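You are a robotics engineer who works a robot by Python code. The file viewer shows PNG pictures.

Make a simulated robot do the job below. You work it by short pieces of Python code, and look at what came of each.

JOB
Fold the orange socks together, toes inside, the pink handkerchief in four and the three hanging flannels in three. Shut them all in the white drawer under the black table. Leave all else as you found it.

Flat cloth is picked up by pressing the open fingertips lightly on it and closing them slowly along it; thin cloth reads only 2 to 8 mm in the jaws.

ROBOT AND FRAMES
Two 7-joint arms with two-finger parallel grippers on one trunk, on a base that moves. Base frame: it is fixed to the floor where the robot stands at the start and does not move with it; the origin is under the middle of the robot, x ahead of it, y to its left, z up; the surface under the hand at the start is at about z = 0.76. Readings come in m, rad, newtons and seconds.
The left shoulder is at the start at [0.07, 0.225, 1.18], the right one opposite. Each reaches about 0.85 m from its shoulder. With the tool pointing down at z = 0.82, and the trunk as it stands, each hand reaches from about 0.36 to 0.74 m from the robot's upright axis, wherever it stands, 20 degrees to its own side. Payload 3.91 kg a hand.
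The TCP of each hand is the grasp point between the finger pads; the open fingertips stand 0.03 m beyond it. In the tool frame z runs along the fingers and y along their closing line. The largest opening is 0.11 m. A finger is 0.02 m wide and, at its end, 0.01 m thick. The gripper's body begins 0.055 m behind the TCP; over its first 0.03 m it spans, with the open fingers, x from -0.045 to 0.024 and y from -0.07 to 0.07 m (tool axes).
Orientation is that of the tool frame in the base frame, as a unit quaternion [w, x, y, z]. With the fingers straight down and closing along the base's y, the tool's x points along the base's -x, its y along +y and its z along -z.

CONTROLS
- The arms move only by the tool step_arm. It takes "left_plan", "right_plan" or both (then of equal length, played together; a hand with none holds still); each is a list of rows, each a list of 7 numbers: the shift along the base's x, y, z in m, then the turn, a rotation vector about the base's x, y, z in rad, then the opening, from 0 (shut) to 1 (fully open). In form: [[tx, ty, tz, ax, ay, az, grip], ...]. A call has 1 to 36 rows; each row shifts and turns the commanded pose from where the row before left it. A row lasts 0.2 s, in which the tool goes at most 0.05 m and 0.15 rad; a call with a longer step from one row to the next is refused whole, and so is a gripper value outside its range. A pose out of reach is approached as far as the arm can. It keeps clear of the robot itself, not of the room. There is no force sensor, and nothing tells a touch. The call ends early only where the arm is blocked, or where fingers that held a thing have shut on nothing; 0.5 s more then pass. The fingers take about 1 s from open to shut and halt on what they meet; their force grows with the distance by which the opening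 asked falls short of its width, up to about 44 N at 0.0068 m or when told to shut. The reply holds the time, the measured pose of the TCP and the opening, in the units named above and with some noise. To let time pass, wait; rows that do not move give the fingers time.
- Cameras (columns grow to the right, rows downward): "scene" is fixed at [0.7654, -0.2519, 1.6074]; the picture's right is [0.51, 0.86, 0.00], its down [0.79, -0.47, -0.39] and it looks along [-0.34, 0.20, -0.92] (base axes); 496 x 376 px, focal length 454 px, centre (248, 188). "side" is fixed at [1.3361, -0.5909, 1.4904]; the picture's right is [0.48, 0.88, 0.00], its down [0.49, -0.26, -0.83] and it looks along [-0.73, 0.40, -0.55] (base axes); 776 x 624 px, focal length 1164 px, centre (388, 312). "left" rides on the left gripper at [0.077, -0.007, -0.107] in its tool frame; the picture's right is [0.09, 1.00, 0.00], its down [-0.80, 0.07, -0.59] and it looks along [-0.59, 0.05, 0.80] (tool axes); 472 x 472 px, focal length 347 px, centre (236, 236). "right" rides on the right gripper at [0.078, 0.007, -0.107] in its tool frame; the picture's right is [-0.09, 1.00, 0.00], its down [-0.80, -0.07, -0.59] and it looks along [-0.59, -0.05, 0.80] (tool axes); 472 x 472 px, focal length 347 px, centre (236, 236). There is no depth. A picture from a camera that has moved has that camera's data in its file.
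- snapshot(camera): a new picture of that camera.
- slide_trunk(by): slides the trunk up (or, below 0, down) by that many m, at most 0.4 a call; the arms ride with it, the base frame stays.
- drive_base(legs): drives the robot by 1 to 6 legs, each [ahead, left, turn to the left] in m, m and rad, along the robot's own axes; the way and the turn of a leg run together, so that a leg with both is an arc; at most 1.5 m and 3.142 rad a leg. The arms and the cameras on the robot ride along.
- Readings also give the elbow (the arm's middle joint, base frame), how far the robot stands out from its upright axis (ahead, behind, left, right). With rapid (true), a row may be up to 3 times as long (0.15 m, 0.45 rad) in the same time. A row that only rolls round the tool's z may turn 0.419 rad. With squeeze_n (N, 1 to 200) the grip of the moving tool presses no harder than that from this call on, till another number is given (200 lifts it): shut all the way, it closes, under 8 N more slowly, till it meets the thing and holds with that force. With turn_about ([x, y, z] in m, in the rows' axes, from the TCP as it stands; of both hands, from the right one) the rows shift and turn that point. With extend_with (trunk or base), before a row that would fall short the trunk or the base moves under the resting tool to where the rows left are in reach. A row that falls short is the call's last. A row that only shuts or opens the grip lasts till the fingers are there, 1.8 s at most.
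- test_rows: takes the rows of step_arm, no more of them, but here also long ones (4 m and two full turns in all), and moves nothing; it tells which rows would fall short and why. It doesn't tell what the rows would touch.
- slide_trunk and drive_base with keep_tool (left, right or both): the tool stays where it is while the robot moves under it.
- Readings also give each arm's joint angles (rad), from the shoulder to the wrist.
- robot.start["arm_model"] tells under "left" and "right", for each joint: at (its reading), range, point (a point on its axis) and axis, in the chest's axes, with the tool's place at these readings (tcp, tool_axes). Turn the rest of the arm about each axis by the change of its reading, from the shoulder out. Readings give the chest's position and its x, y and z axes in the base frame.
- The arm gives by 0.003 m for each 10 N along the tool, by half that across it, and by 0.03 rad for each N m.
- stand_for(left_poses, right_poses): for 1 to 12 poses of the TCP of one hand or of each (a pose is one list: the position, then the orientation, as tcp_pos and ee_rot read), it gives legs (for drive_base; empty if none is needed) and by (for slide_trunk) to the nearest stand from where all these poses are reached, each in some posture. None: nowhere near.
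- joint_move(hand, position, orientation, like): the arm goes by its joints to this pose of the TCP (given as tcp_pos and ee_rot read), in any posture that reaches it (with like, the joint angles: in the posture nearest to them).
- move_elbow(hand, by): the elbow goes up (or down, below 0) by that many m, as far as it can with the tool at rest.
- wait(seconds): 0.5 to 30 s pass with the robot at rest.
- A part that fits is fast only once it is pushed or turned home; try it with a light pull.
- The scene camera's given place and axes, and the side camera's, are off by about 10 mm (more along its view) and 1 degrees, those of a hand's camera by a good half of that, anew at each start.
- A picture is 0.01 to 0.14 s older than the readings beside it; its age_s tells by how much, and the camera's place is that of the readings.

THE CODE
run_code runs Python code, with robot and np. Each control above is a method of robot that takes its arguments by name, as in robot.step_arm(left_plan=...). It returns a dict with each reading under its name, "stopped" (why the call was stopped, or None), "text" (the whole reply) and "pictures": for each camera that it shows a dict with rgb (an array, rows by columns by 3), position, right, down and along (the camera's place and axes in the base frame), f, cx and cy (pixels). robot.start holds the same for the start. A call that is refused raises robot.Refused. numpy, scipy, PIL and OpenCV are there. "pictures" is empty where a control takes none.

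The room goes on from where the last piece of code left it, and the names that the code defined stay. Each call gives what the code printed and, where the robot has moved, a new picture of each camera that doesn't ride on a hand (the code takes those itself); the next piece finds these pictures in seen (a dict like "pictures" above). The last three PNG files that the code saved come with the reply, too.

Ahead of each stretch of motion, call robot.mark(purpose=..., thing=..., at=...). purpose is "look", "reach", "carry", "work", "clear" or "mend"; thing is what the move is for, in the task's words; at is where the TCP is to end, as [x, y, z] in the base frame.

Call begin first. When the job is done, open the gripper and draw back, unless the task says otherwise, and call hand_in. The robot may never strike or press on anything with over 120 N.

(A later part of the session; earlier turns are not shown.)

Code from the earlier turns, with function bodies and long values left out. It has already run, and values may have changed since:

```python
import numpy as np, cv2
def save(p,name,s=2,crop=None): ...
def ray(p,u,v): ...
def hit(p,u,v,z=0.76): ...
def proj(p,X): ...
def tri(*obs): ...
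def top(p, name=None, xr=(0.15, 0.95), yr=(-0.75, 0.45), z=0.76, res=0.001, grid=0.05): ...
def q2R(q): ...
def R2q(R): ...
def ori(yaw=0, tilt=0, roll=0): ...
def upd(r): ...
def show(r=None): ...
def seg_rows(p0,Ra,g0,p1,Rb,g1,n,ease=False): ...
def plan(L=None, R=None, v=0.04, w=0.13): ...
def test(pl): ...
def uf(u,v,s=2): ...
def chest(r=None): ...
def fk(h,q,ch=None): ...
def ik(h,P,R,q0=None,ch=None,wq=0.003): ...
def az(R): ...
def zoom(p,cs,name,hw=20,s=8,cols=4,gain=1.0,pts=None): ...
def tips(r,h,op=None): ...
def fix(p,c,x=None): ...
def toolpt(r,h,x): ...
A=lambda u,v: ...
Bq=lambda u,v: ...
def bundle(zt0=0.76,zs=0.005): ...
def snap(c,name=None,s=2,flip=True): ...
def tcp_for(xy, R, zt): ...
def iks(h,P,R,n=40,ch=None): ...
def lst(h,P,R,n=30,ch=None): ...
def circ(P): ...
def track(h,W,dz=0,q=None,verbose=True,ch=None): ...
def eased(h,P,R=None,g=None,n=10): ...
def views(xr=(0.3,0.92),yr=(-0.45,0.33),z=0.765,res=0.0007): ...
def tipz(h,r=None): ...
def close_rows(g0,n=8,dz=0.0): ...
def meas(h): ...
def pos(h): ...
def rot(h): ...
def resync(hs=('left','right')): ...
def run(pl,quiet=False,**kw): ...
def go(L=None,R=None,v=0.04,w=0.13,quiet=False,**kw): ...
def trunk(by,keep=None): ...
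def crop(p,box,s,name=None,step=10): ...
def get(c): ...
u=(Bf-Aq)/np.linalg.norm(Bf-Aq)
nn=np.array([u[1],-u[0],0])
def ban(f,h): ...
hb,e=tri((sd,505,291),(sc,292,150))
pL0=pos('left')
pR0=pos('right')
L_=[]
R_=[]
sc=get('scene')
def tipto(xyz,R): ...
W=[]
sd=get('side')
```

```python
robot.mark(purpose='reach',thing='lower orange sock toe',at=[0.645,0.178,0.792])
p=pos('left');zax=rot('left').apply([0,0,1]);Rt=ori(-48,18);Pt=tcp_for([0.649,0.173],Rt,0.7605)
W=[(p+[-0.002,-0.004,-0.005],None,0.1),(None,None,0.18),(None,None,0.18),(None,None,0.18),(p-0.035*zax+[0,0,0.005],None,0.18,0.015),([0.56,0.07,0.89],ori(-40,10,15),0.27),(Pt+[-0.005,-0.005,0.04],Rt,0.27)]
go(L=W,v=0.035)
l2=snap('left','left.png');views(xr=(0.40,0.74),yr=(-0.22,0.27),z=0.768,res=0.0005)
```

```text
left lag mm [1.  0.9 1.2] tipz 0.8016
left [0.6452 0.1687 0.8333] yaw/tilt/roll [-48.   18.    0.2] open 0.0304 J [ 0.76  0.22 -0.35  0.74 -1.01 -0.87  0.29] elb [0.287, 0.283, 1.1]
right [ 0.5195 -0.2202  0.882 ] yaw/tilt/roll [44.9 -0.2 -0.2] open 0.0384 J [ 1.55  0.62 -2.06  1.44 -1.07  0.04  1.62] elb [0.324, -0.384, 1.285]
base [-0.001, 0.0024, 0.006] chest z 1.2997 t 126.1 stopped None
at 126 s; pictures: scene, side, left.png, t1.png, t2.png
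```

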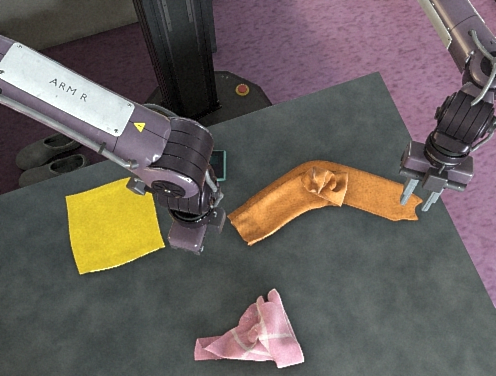

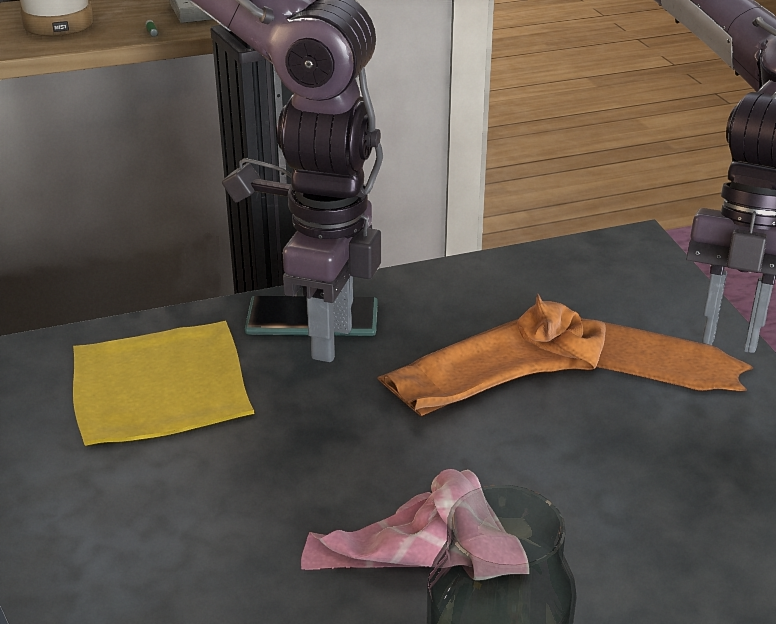

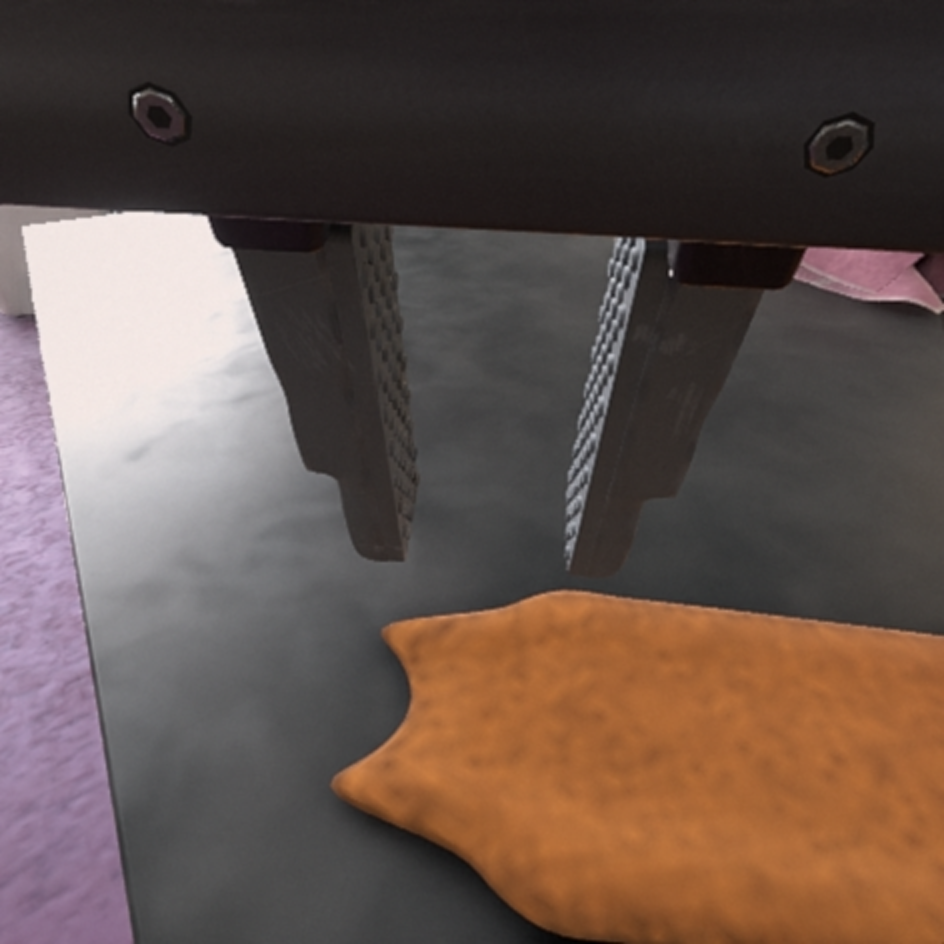

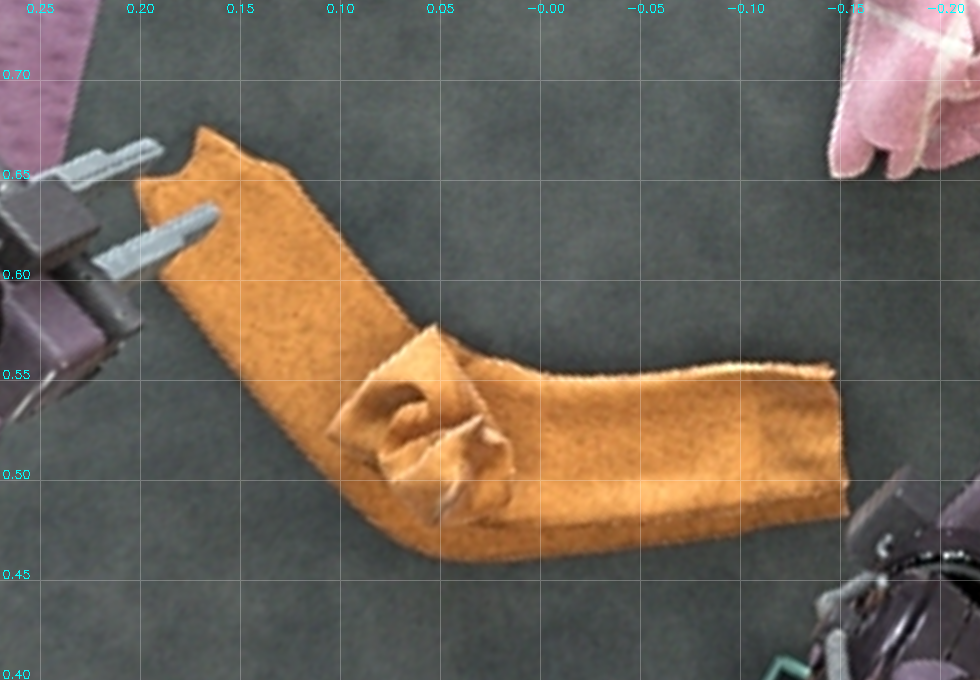

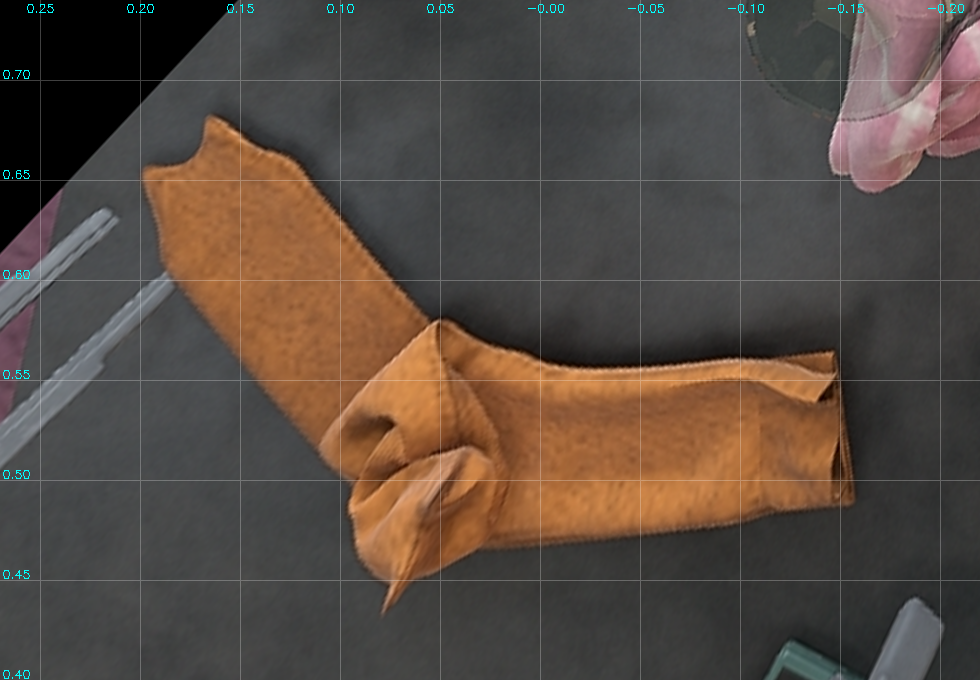

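```python
print(hit(l2,*uf(410,705),0.763))
go(L=[(Pt+[0,0,0.008],Rt,0.27,0.02),(Pt,Rt,0.27,0.004)])
run({'left_plan':close_rows(0.27,6)})
robot.mark(purpose='work',thing='lower orange sock toe',at=[0.51,0.0,0.82])
W=[]
for xyz,R in [((0.643,0.168,0.79),Rt),((0.625,0.15,0.835),ori(-45,15,4))]:
    W.append((tipto(xyz,R),R,0))
go(L=W,v=0.015);l2=snap('left','left.png')
```

```text
[0.65417857 0.18214764 0.763     ]
left lag mm [1.7 0.9 1.1] tipz 0.7615
left [0.6509 0.1737 0.7932] yaw/tilt/roll [-48.1  18.1   0.1] open 0.0304 J [ 0.81  0.18 -0.39  0.52 -0.85 -0.76  0.13] elb [0.298, 0.271, 1.11]
right [ 0.5195 -0.2203  0.8821] yaw/tilt/roll [44.9 -0.2 -0.2] open 0.0384 J [ 1.55  0.62 -2.06  1.44 -1.07  0.04  1.62] elb [0.324, -0.385, 1.285]
base [-0.001, 0.0024, 0.006] chest z 1.2997 t 127.2 stopped None
left lag mm [1.  0.9 1.1] tipz 0.7616
left [0.6502 0.1737 0.7932] yaw/tilt/roll [-47.7  18.   -0.1] open 0.0019 J [ 0.81  0.18 -0.39  0.52 -0.86 -0.76  0.13] elb [0.298, 0.271, 1.11]
right [ 0.5195 -0.2203  0.882 ] yaw/tilt/roll [44.9 -0.2 -0.2] open 0.0384 J [ 1.55  0.62 -2.06  1.44 -1.07  0.04  1.62] elb [0.325, -0.384, 1.285]
base [-0.001, 0.0024, 0.006] chest z 1.2997 t 130.5 stopped None
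left lag mm [0.9 1.  1.5] tipz 0.8331
left [0.6189 0.155  0.8654] yaw/tilt/roll [-45.   15.    4.3] open 0.0019 J [ 0.65  0.22 -0.33  1.04 -1.13 -1.07  0.56] elb [0.263, 0.285, 1.077]
right [ 0.5196 -0.2205  0.882 ] yaw/tilt/roll [44.9 -0.1 -0.1] open 0.0384 J [ 1.55  0.62 -2.06  1.44 -1.07  0.04  1.62] elb [0.325, -0.384, 1.285]
base [-0.001, 0.0024, 0.006] chest z 1.2997 t 132.2 stopped None
at 132 s; pictures: scene, side, left.png
```

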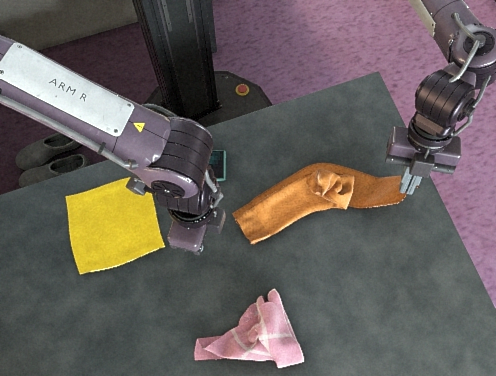

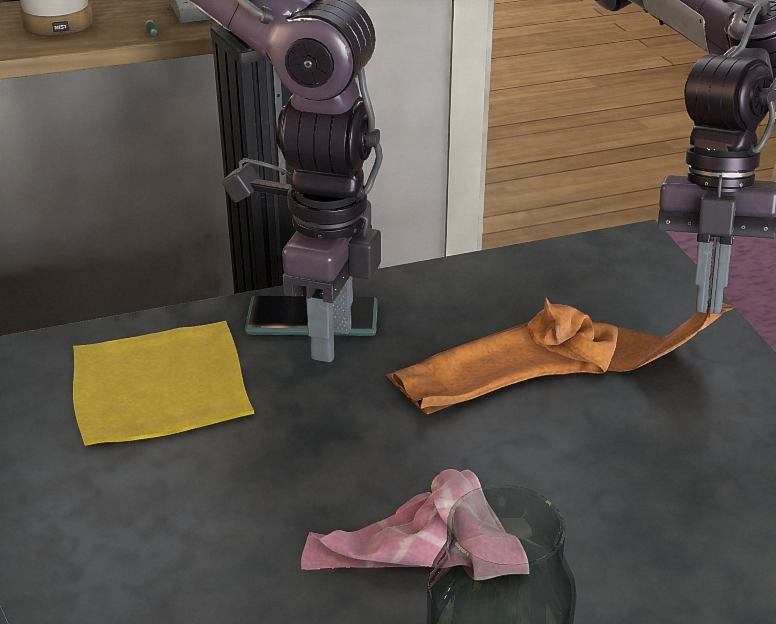

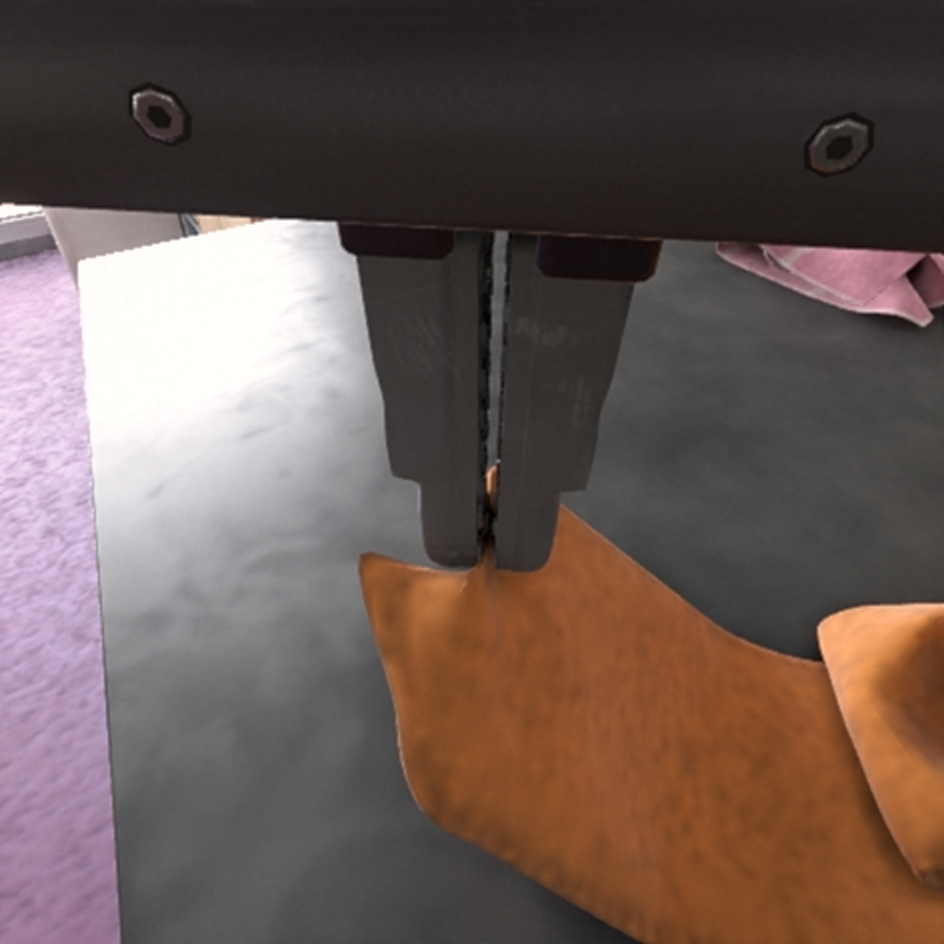

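```python
W=[]
for xyz,R in [((0.595,0.12,0.862),ori(-42,12,10)),((0.56,0.075,0.868),ori(-37,10,18)),((0.533,0.035,0.845),ori(-32,8,25)),((0.518,0.008,0.808),ori(-28,6,28))]:
    W.append((tipto(xyz,R),R,0))
go(L=W,v=0.015);l2=snap('left','left.png');sd=get('side');crop(sd,(340,220,780,440),2.6,'z1.png',20);
```

```text
left lag mm [0.8 0.7 0.6] tipz 0.8024
left [ 0.5097 -0.0024  0.8349] yaw/tilt/roll [-27.9   6.   27.7] open 0.0019 J [ 0.6  -0.02 -0.94  1.13 -0.79 -1.61  1.16] elb [0.249, 0.203, 1.06]
right [ 0.5196 -0.2209  0.8818] yaw/tilt/roll [44.8 -0.1 -0.1] open 0.0384 J [ 1.55  0.62 -2.06  1.44 -1.07  0.04  1.62] elb [0.325, -0.384, 1.285]
base [-0.001, 0.0024, 0.006] chest z 1.2997 t 136.0 stopped None
at 136 s; pictures: scene, side, left.png, z1.png
```

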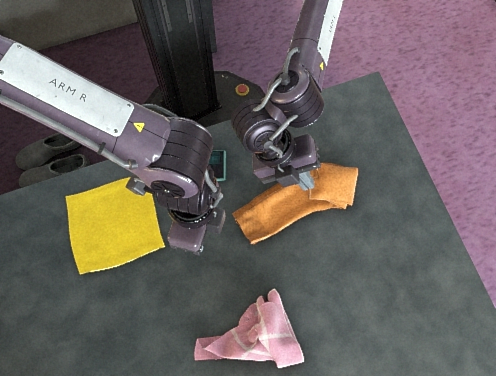

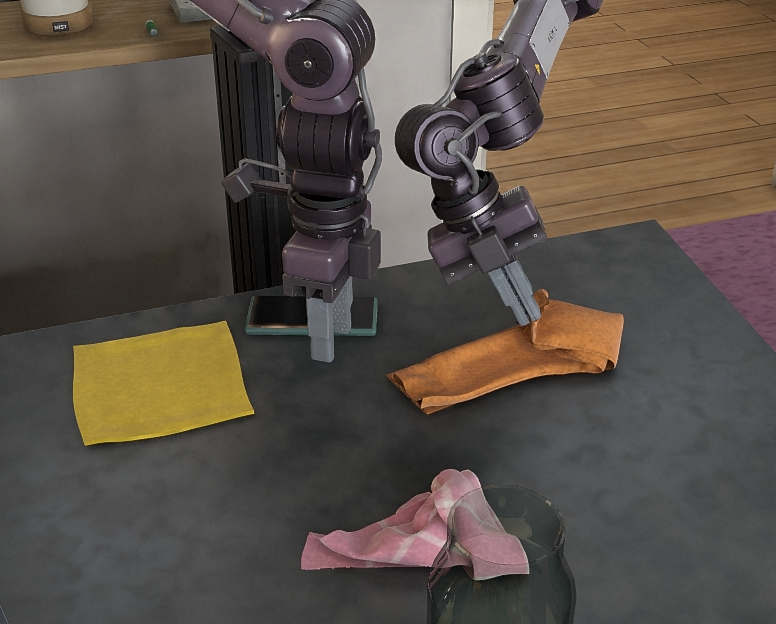

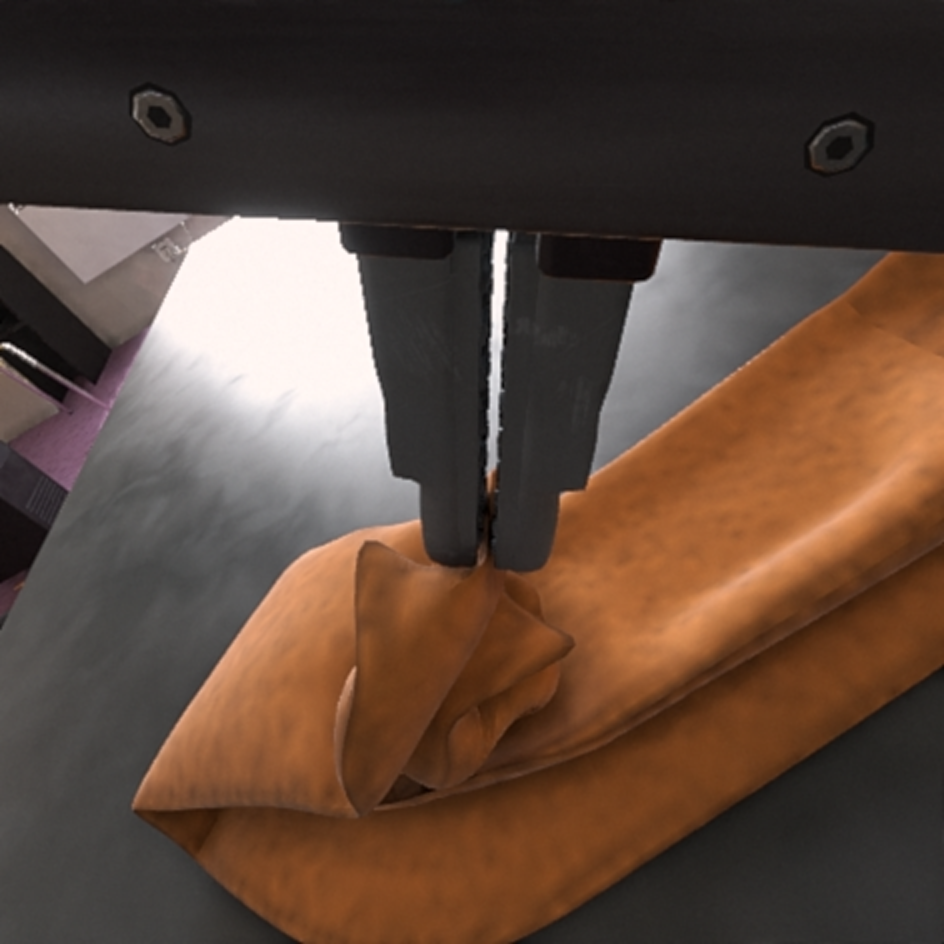

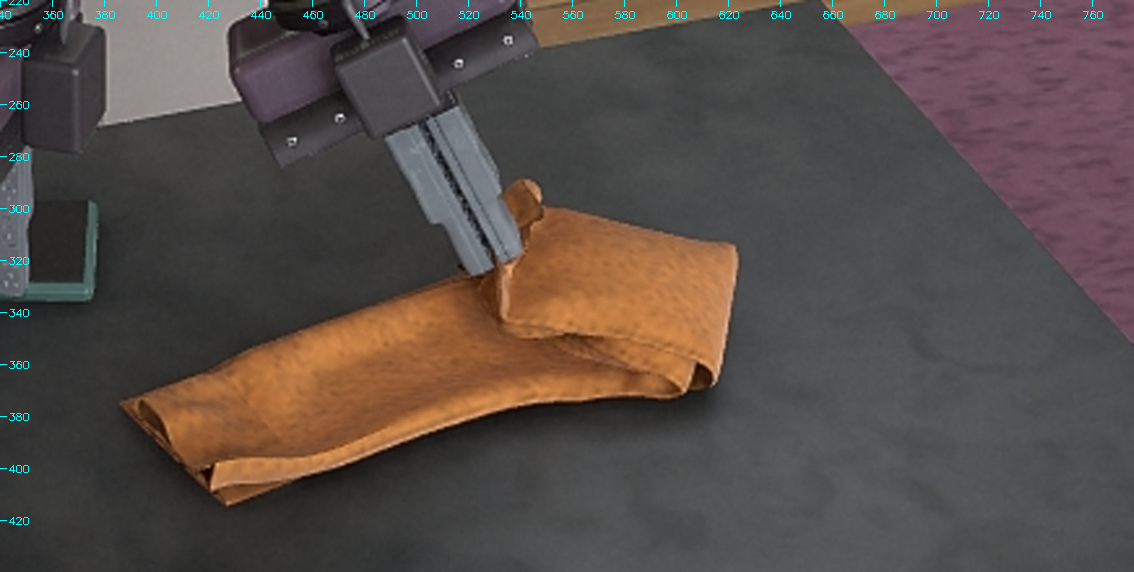

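```python
R=rot('left');zax=R.apply([0,0,1]);p=tipto((0.515,0.0,0.787),R)
go(L=[(p,R,0,0.008),(p+[-0.002,-0.004,0],None,0.15),(None,None,0.18),(None,None,0.18),(None,None,0.18),(p-0.03*zax+[0,-0.004,0.01],None,0.18,0.015)],quiet=True)
robot.mark(purpose='reach',thing='orange socks cuffs',at=[0.523,-0.13,0.79])
Rk=ori(185,0,-8)
print(Rk.apply([0,0,1]))
go(L=[([0.50,0.10,0.90],ori(-35,6,10),0.27),([0.50,0.24,0.92],ori(-45,5,0),0.27)],R=[([0.52,-0.20,0.875],ori(115,0,0),0.35),([0.523,-0.14,0.85],Rk,0.35)],w=0.15)
r2=snap('right','right.png');views(xr=(0.40,0.74),yr=(-0.22,0.27),z=0.768,res=0.0005)
```

```text
[-0.01212973  0.13864351 -0.99026807]
NOT RUN: left hand would fall short: row 9, 10, 11, 12, 13, 14, 15, 16, 17, 18 (row 9: the arm would meet the robot's body; short by 0.014 m and 0.035 rad; another posture of the arm reaches the last pose; with extend_with the robot looks for a place from which the rows are in reach)
Traceback (most recent call last):
  File "code50", line 7, in <module>
    go(L=[([0.50,0.10,0.90],ori(-35,6,10),0.27),([0.50,0.24,0.92],ori(-45,5,0),0.27)],R=[([0.52,-0.20,0.875],ori(115,0,0),0.35),([0.523,-0.14,0.85],Rk,0.35)],w=0.15)
    ~~^^^^^^^^^^^^^^^^^^^^^^^^^^^^^^^^^^^^^^^^^^^^^^^^^^^^^^^^^^^^^^^^^^^^^^^^^^^^^^^^^^^^^^^^^^^^^^^^^^^^^^^^^^^^^^^^^^^^^^^^^^^^^^^^^^^^^^^^^^^^^^^^^^^^^^^^^^^^^^^
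  File "code29", line 24, in go
    if 'every row' not in r['text']: print('NOT RUN:',r['text']);raise RuntimeError('short')
                                                                 ^^^^^^^^^^^^^^^^^^^^^^^^^^^
RuntimeError: short
at 139 s; pictures: scene, side
```

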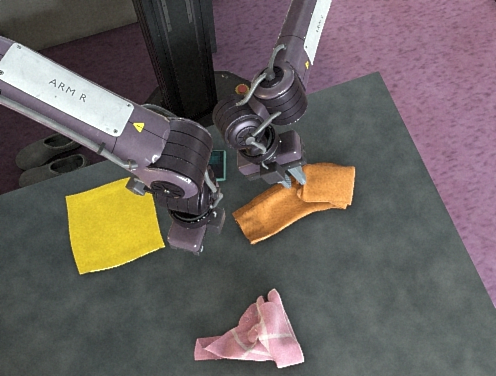

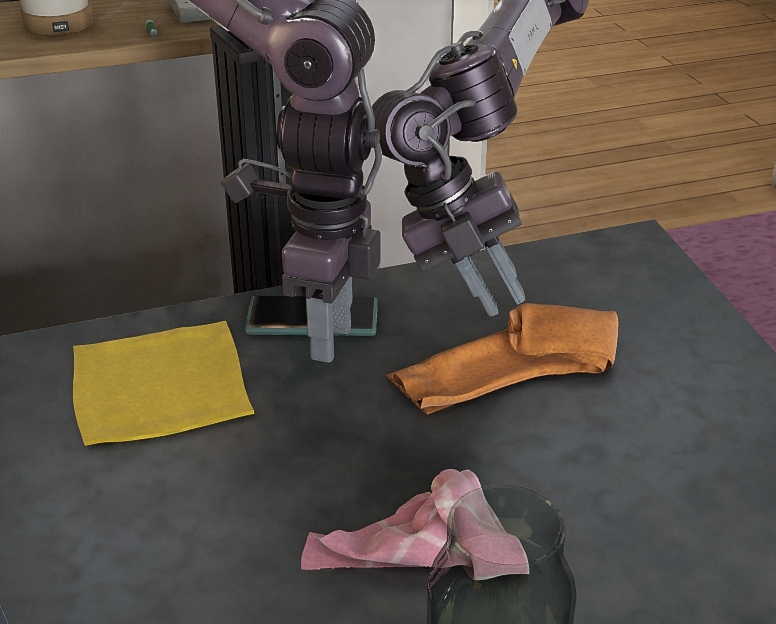

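```python
show()
Rw=[([0.52,-0.20,0.875],ori(115,0,0),0.35),([0.523,-0.14,0.85],Rk,0.35)]
for Lw in [[([0.54,0.09,0.885],ori(-35,10,10),0.27),([0.57,0.22,0.88],ori(-45,15,0),0.27)],[([0.55,0.09,0.885],ori(-35,15,10),0.27),([0.60,0.22,0.88],ori(-45,20,0),0.27)]]:
    r=test(plan(L=Lw,R=Rw,w=0.15))
    if 'every row' in r['text']: break
go(L=Lw,R=Rw,w=0.149)
r2=snap('right','right.png');views(xr=(0.40,0.74),yr=(-0.22,0.27),z=0.768,res=0.0005)
```

```text
left [ 0.4973 -0.0246  0.8508] yaw/tilt/roll [-28.1   5.8  28.4] open 0.0198 J [ 0.58 -0.07 -0.93  1.15 -0.77 -1.69  1.14] elb [0.244, 0.187, 1.057]
right [ 0.5196 -0.2209  0.8818] yaw/tilt/roll [44.9 -0.1 -0.1] open 0.0384 J [ 1.55  0.62 -2.06  1.43 -1.07  0.04  1.62] elb [0.325, -0.384, 1.285]
base [-0.001, 0.0024, 0.006] chest z 1.2997 t 139.4 stopped None
18 rows: every row is in reach
left lag mm [0.5 1.4 0.5] tipz 0.8489
right lag mm [-0.8 -0.5  1.4] tipz 0.8177
left [0.5705 0.2214 0.8805] yaw/tilt/roll [-45.2  15.2   0.1] open 0.0277 J [ 0.44 -0.07  0.4   1.29 -1.22 -1.55  0.07] elb [0.215, 0.213, 1.036]
right [ 0.5222 -0.1405  0.8514] yaw/tilt/roll [-1.754e+02 -1.000e-01 -7.800e+00] open 0.0384 J [ 1.56  0.44 -2.22  1.37 -0.82  0.19 -0.66] elb [0.349, -0.337, 1.284]
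base [-0.001, 0.0024, 0.006] chest z 1.2994 t 143.7 stopped None
at 144 s; pictures: scene, side, right.png, t1.png, t2.png
```

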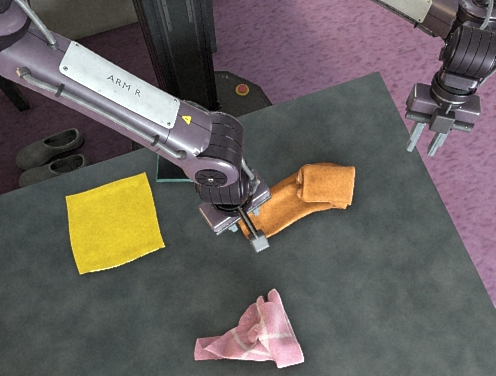

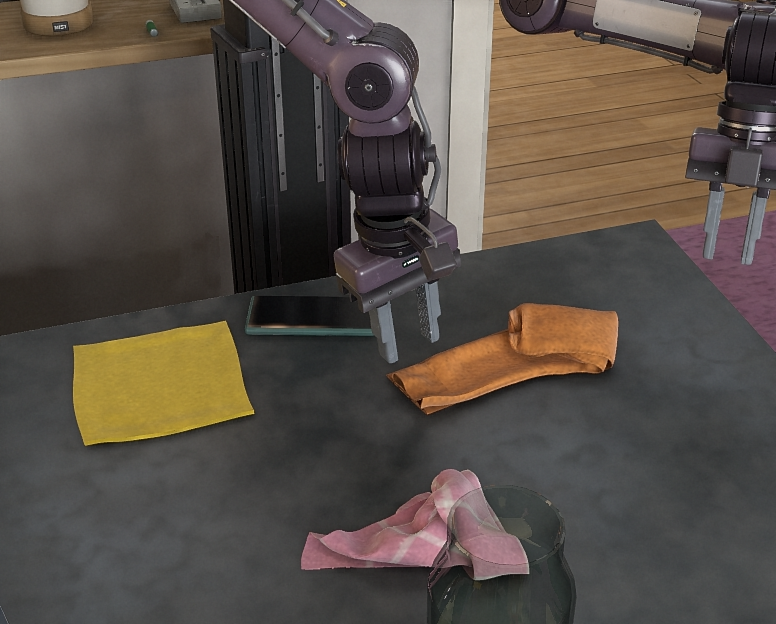

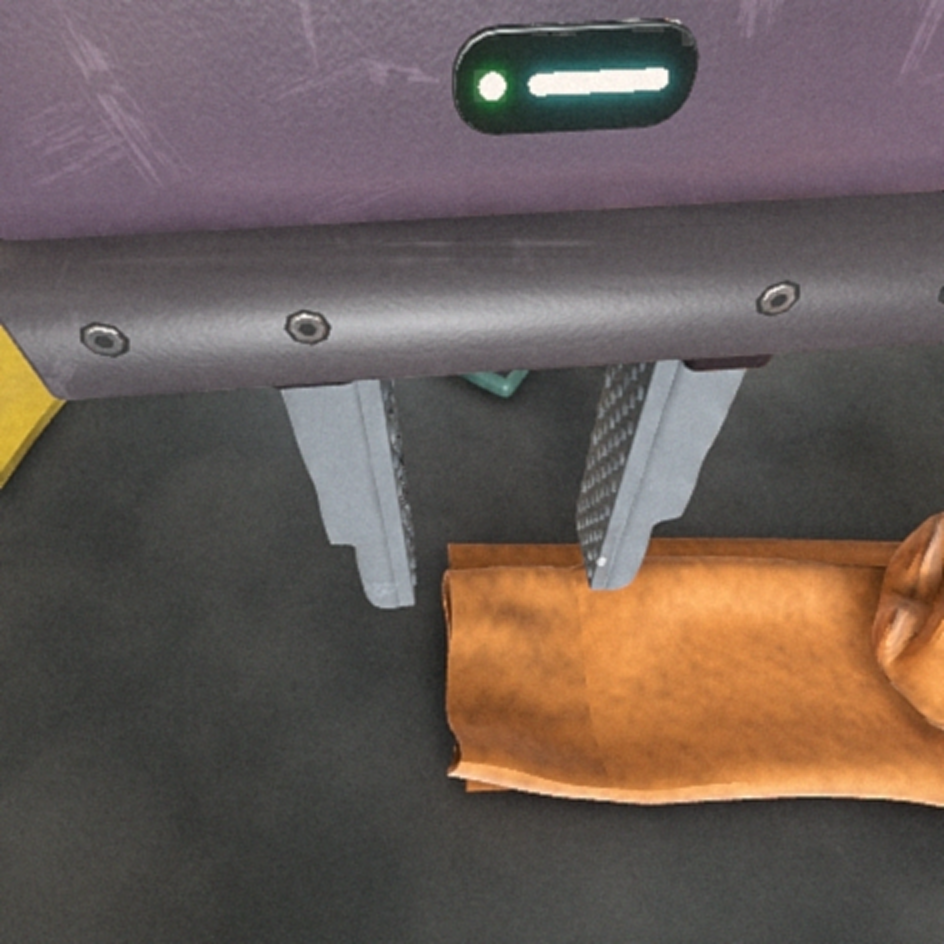

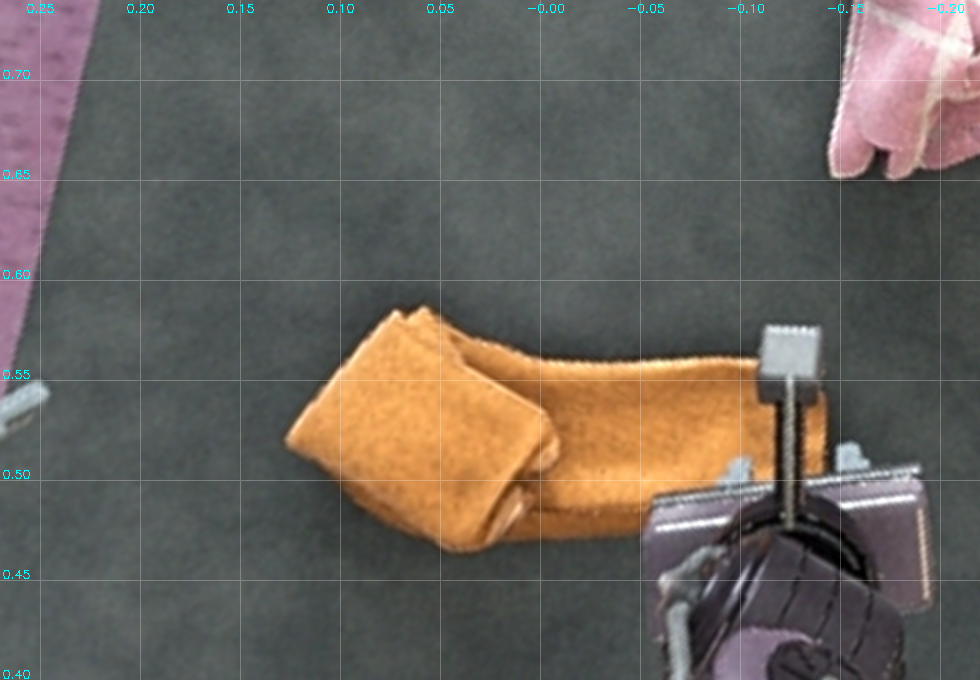

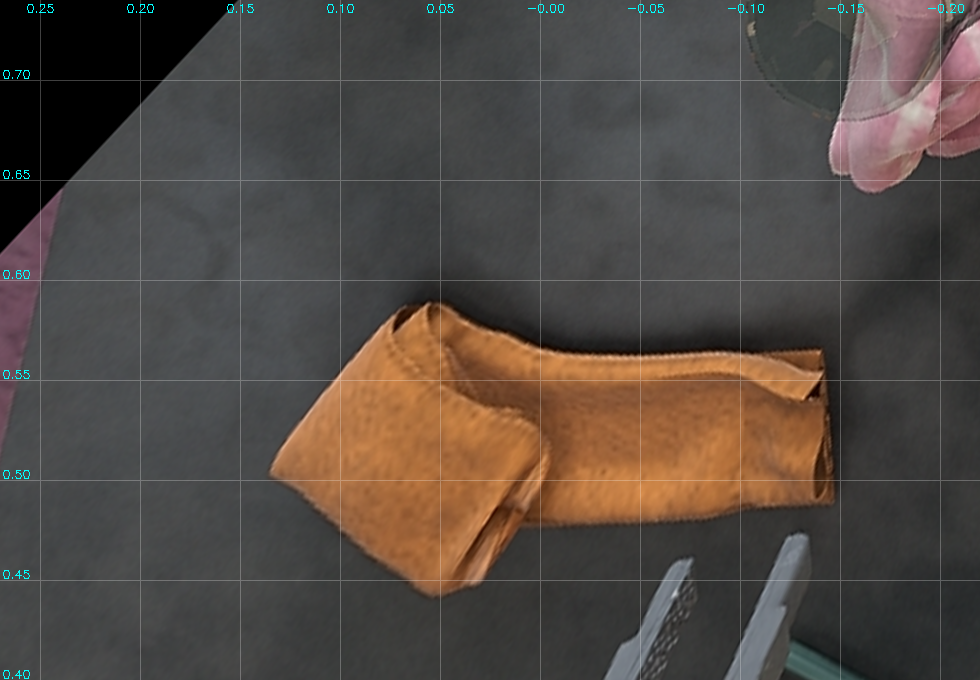

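```python
print(hit(r2,*uf(447,660),0.767))
Rk=ori(185,0,-6);Pk=tipto((0.525,-0.130,0.7617),Rk)
go(R=[(Pk+[0,0,0.012],Rk,0.35,0.02),(Pk,Rk,0.35,0.004)])
def sweep_rows(g0,dirv,n=8,f=1.0,dz=0.0):
    dv=np.array(dirv,float);dv=dv/np.linalg.norm(dv)*g0*0.11/2*f/n
    rows=[[0,0,0,0,0,0,float(g0*(1-(i+1)/n))] for i in range(n)]+[[0,0,0,0,0,0,0.0] for _ in range(3)]
    for i in range(1,n+1): rows[i][:3]=[float(dv[0]),float(dv[1]),float(dv[2]+dz/n)]
    return rows
run({'right_plan':sweep_rows(0.35,(-0.08,1,0),8,0.8,0.0005)})
robot.mark(purpose='work',thing='orange socks cuffs',at=[0.515,0.085,0.835])
go(R=[(tipto((0.523,-0.105,0.80),Rk),Rk,0,0.012)])
r2=snap('right','right.png');sd=get('side');crop(sd,(340,220,780,440),2.6,'z1.png',20);
```

```text
[ 0.52526372 -0.14312043  0.767     ]
right lag mm [-0.5  0.1  2.1] tipz 0.7606
left [0.5701 0.2218 0.8801] yaw/tilt/roll [-45.1  15.2   0.2] open 0.0277 J [ 0.44 -0.06  0.4   1.3  -1.21 -1.55  0.07] elb [0.214, 0.213, 1.036]
right [ 0.5248 -0.133   0.7936] yaw/tilt/roll [-1.749e+02  1.000e-01 -6.300e+00] open 0.0384 J [ 1.42  0.32 -2.24  1.18 -0.76  0.18 -0.69] elb [0.354, -0.305, 1.244]
base [-0.001, 0.0024, 0.006] chest z 1.2994 t 145.2 stopped None
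right lag mm [-0.6 -0.8  2.2] tipz 0.7631
left [0.5702 0.2219 0.8802] yaw/tilt/roll [-45.1  15.2   0.2] open 0.0277 J [ 0.44 -0.06  0.4   1.29 -1.21 -1.55  0.07] elb [0.215, 0.214, 1.036]
right [ 0.5234 -0.1186  0.7942] yaw/tilt/roll [-1.749e+02  1.000e-01 -6.100e+00] open 0.0042 J [ 1.41  0.29 -2.23  1.18 -0.78  0.17 -0.67] elb [0.356, -0.296, 1.2421]
base [-0.001, 0.0024, 0.006] chest z 1.2994 t 148.0 stopped None
right lag mm [-1.1 -0.6  1.9] tipz 0.8006
left [0.5702 0.222  0.8801] yaw/tilt/roll [-45.1  15.2   0.2] open 0.0277 J [ 0.44 -0.06  0.4   1.29 -1.21 -1.55  0.07] elb [0.214, 0.213, 1.036]
right [ 0.5222 -0.1087  0.8317] yaw/tilt/roll [-1.749e+02  1.000e-01 -6.100e+00] open 0.0042 J [ 1.49  0.32 -2.19  1.28 -0.84  0.16 -0.63] elb [0.358, -0.305, 1.265]
base [-0.001, 0.0024, 0.006] chest z 1.2994 t 149.2 stopped None
at 149 s; pictures: scene, side, right.png, z1.png
```

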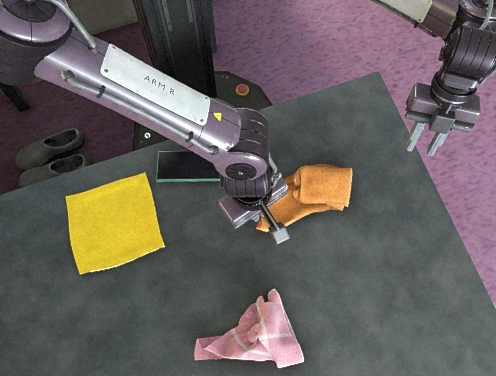

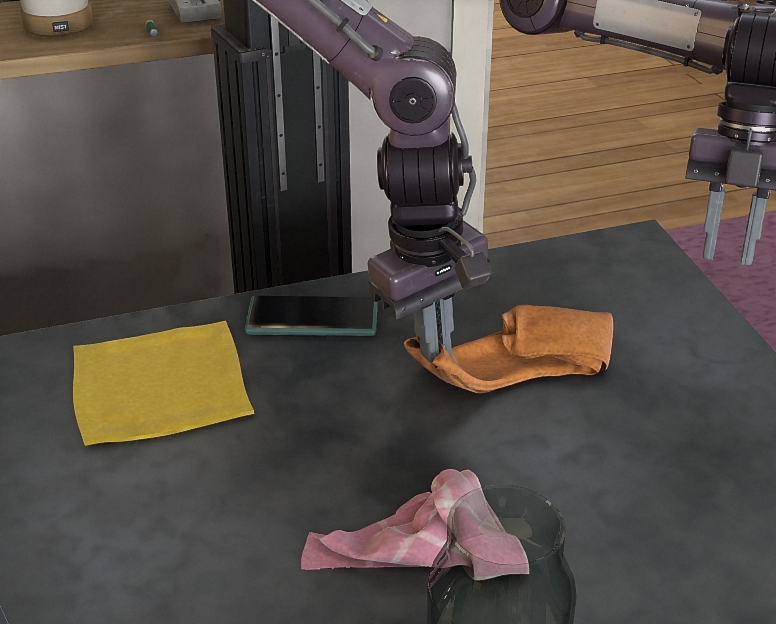

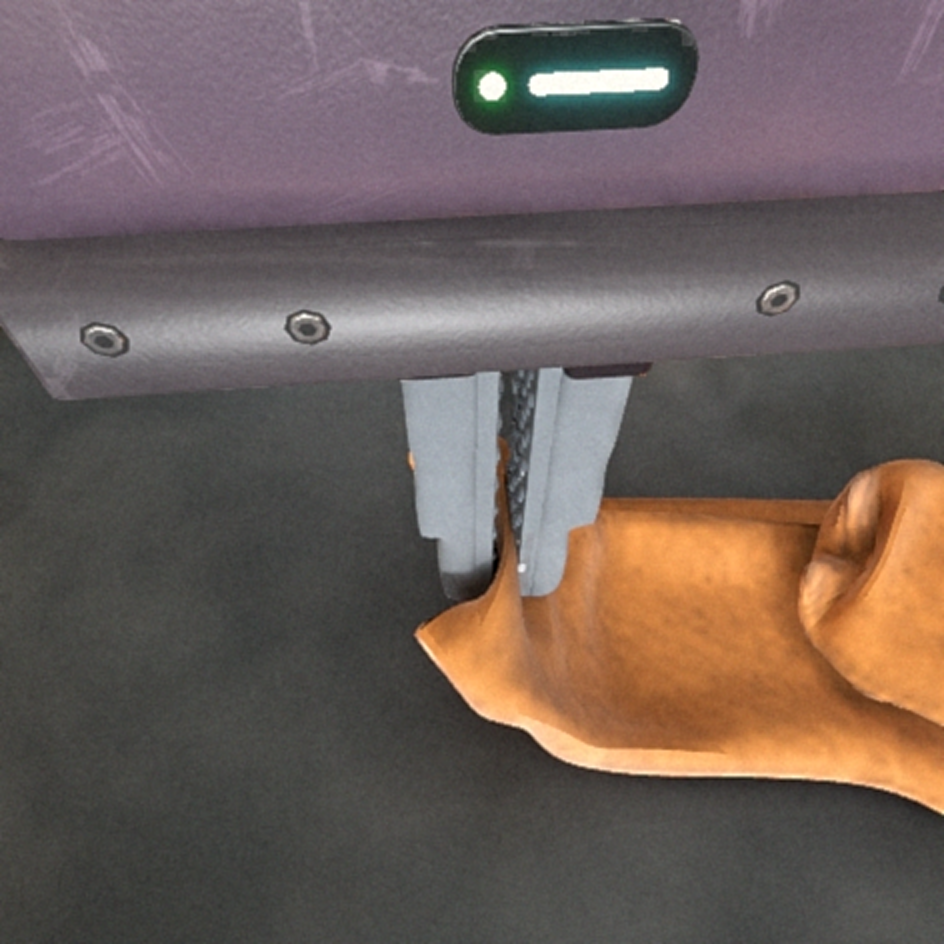

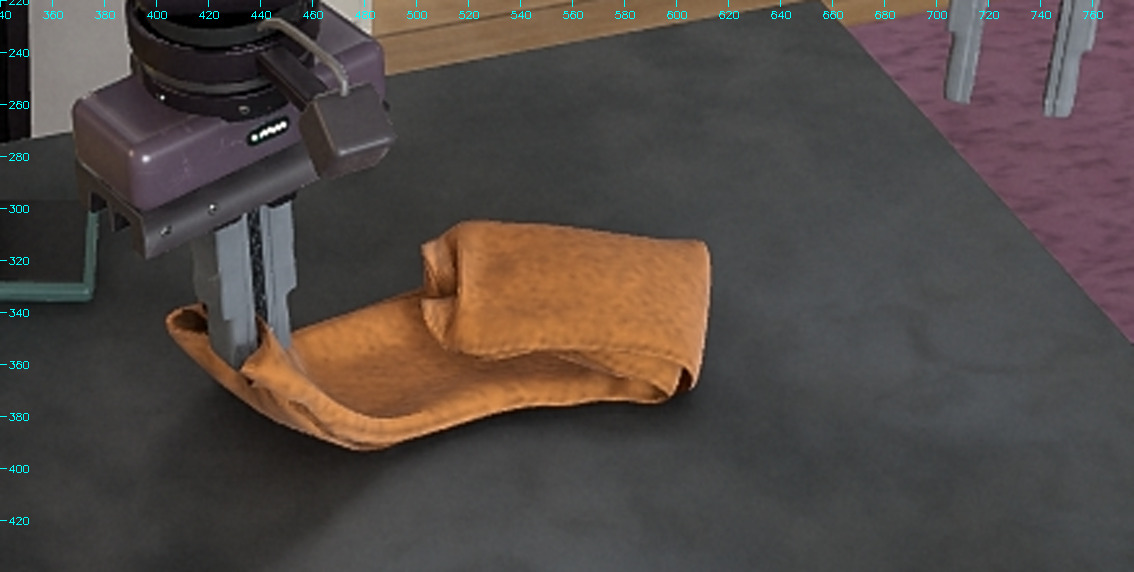

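```python
W=[]
for xyz,R in [((0.521,-0.072,0.84),ori(185,0,0)),((0.518,-0.022,0.858),ori(185,0,10)),((0.514,0.028,0.845),ori(183,0,20)),((0.512,0.060,0.815),ori(180,0,28))]:
    W.append((tipto(xyz,R),R,0))
go(R=W,v=0.015);r2=snap('right','right.png');sd=get('side');crop(sd,(340,220,780,440),2.6,'z1.png',20);
```

```text
NOT RUN: right hand would fall short: row 12, 13, 14, 15, 16 (row 12: the arm would meet the robot's body; short by 0.014 m and 0.052 rad; no clear posture reaches the last pose from here; it does with the base 0.071 m ahead and 0.071 to the left; it does with the tool turned by [0.524, 0.0, 0.0] rad about the base axes; with extend_with the robot looks for a place from which the rows are in reach)
Traceback (most recent call last):
  File "code53", line 5, in <module>
    go(R=W,v=0.015);r2=snap('right','right.png');sd=get('side');crop(sd,(340,220,780,440),2.6,'z1.png',20);
    ~~^^^^^^^^^^^^^
  File "code29", line 24, in go
    if 'every row' not in r['text']: print('NOT RUN:',r['text']);raise RuntimeError('short')
                                                                 ^^^^^^^^^^^^^^^^^^^^^^^^^^^
RuntimeError: short
at 149 s; pictures: scene, side
```

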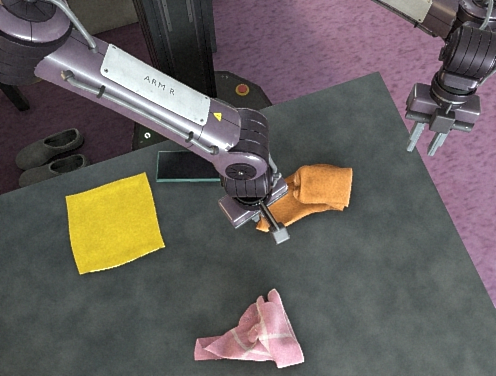

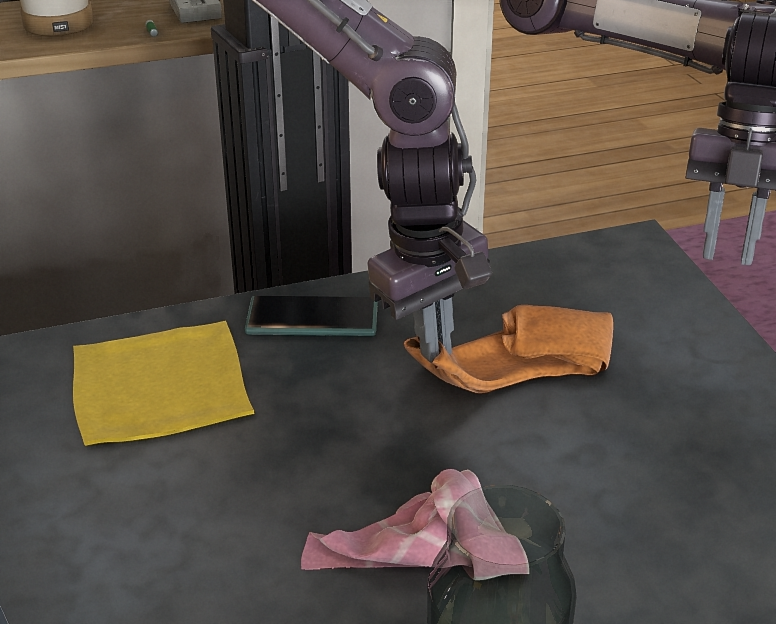

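```python
for rl in [18,12,6,0,-6]:
    W=[]
    for xyz,f in [((0.521,-0.072,0.84),0.25),((0.518,-0.022,0.858),0.5),((0.514,0.028,0.845),0.75),((0.512,0.060,0.815),1)]:
        R=ori(183,0,-6+(rl+6)*f);W.append((tipto(xyz,R),R,0))
    r=test(plan(R=W,v=0.015))
    if 'every row' in r['text']: break
print(rl)
go(R=W,v=0.015);r2=snap('right','right.png');sd=get('side');crop(sd,(340,220,780,440),2.6,'z1.png',20);
```

```text
16 rows: right hand would fall short: row 13, 14, 15, 16 (row 13: the arm would meet the robot's body; short by 0.004 m and 0.017 rad; no clear posture reaches the last pose from here; it does with the base 0.071 m ahead and 0.071 to the left; it does with the tool turned by [0.262, 0.017, 0.0] rad about the base axes; with extend_with the robot looks for a place from which the rows are in reach)
16 rows: right hand would fall short: row 15, 16 (row 15: the arm would meet the robot's body; short by 0.009 m and 0.017 rad; the last pose is in reach with the trunk moved by -0.1 m; with extend_with the robot looks for a place from which the rows are in reach)
16 rows: every row is in reach
6
right lag mm [ 0.3 -0.3  2.2] tipz 0.8159
left [0.5703 0.2226 0.8799] yaw/tilt/roll [-45.1  15.3   0.1] open 0.0277 J [ 0.44 -0.07  0.4   1.3  -1.21 -1.55  0.07] elb [0.215, 0.213, 1.036]
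right [0.5121 0.0628 0.847 ] yaw/tilt/roll [-177.3   -0.2    5.9] open 0.0042 J [ 1.38 -0.32 -2.15  0.73 -1.16  0.2  -0.48] elb [0.343, -0.115, 1.237]
base [-0.001, 0.0024, 0.006] chest z 1.2992 t 153.6 stopped None
at 154 s; pictures: scene, side, right.png, z1.png
```

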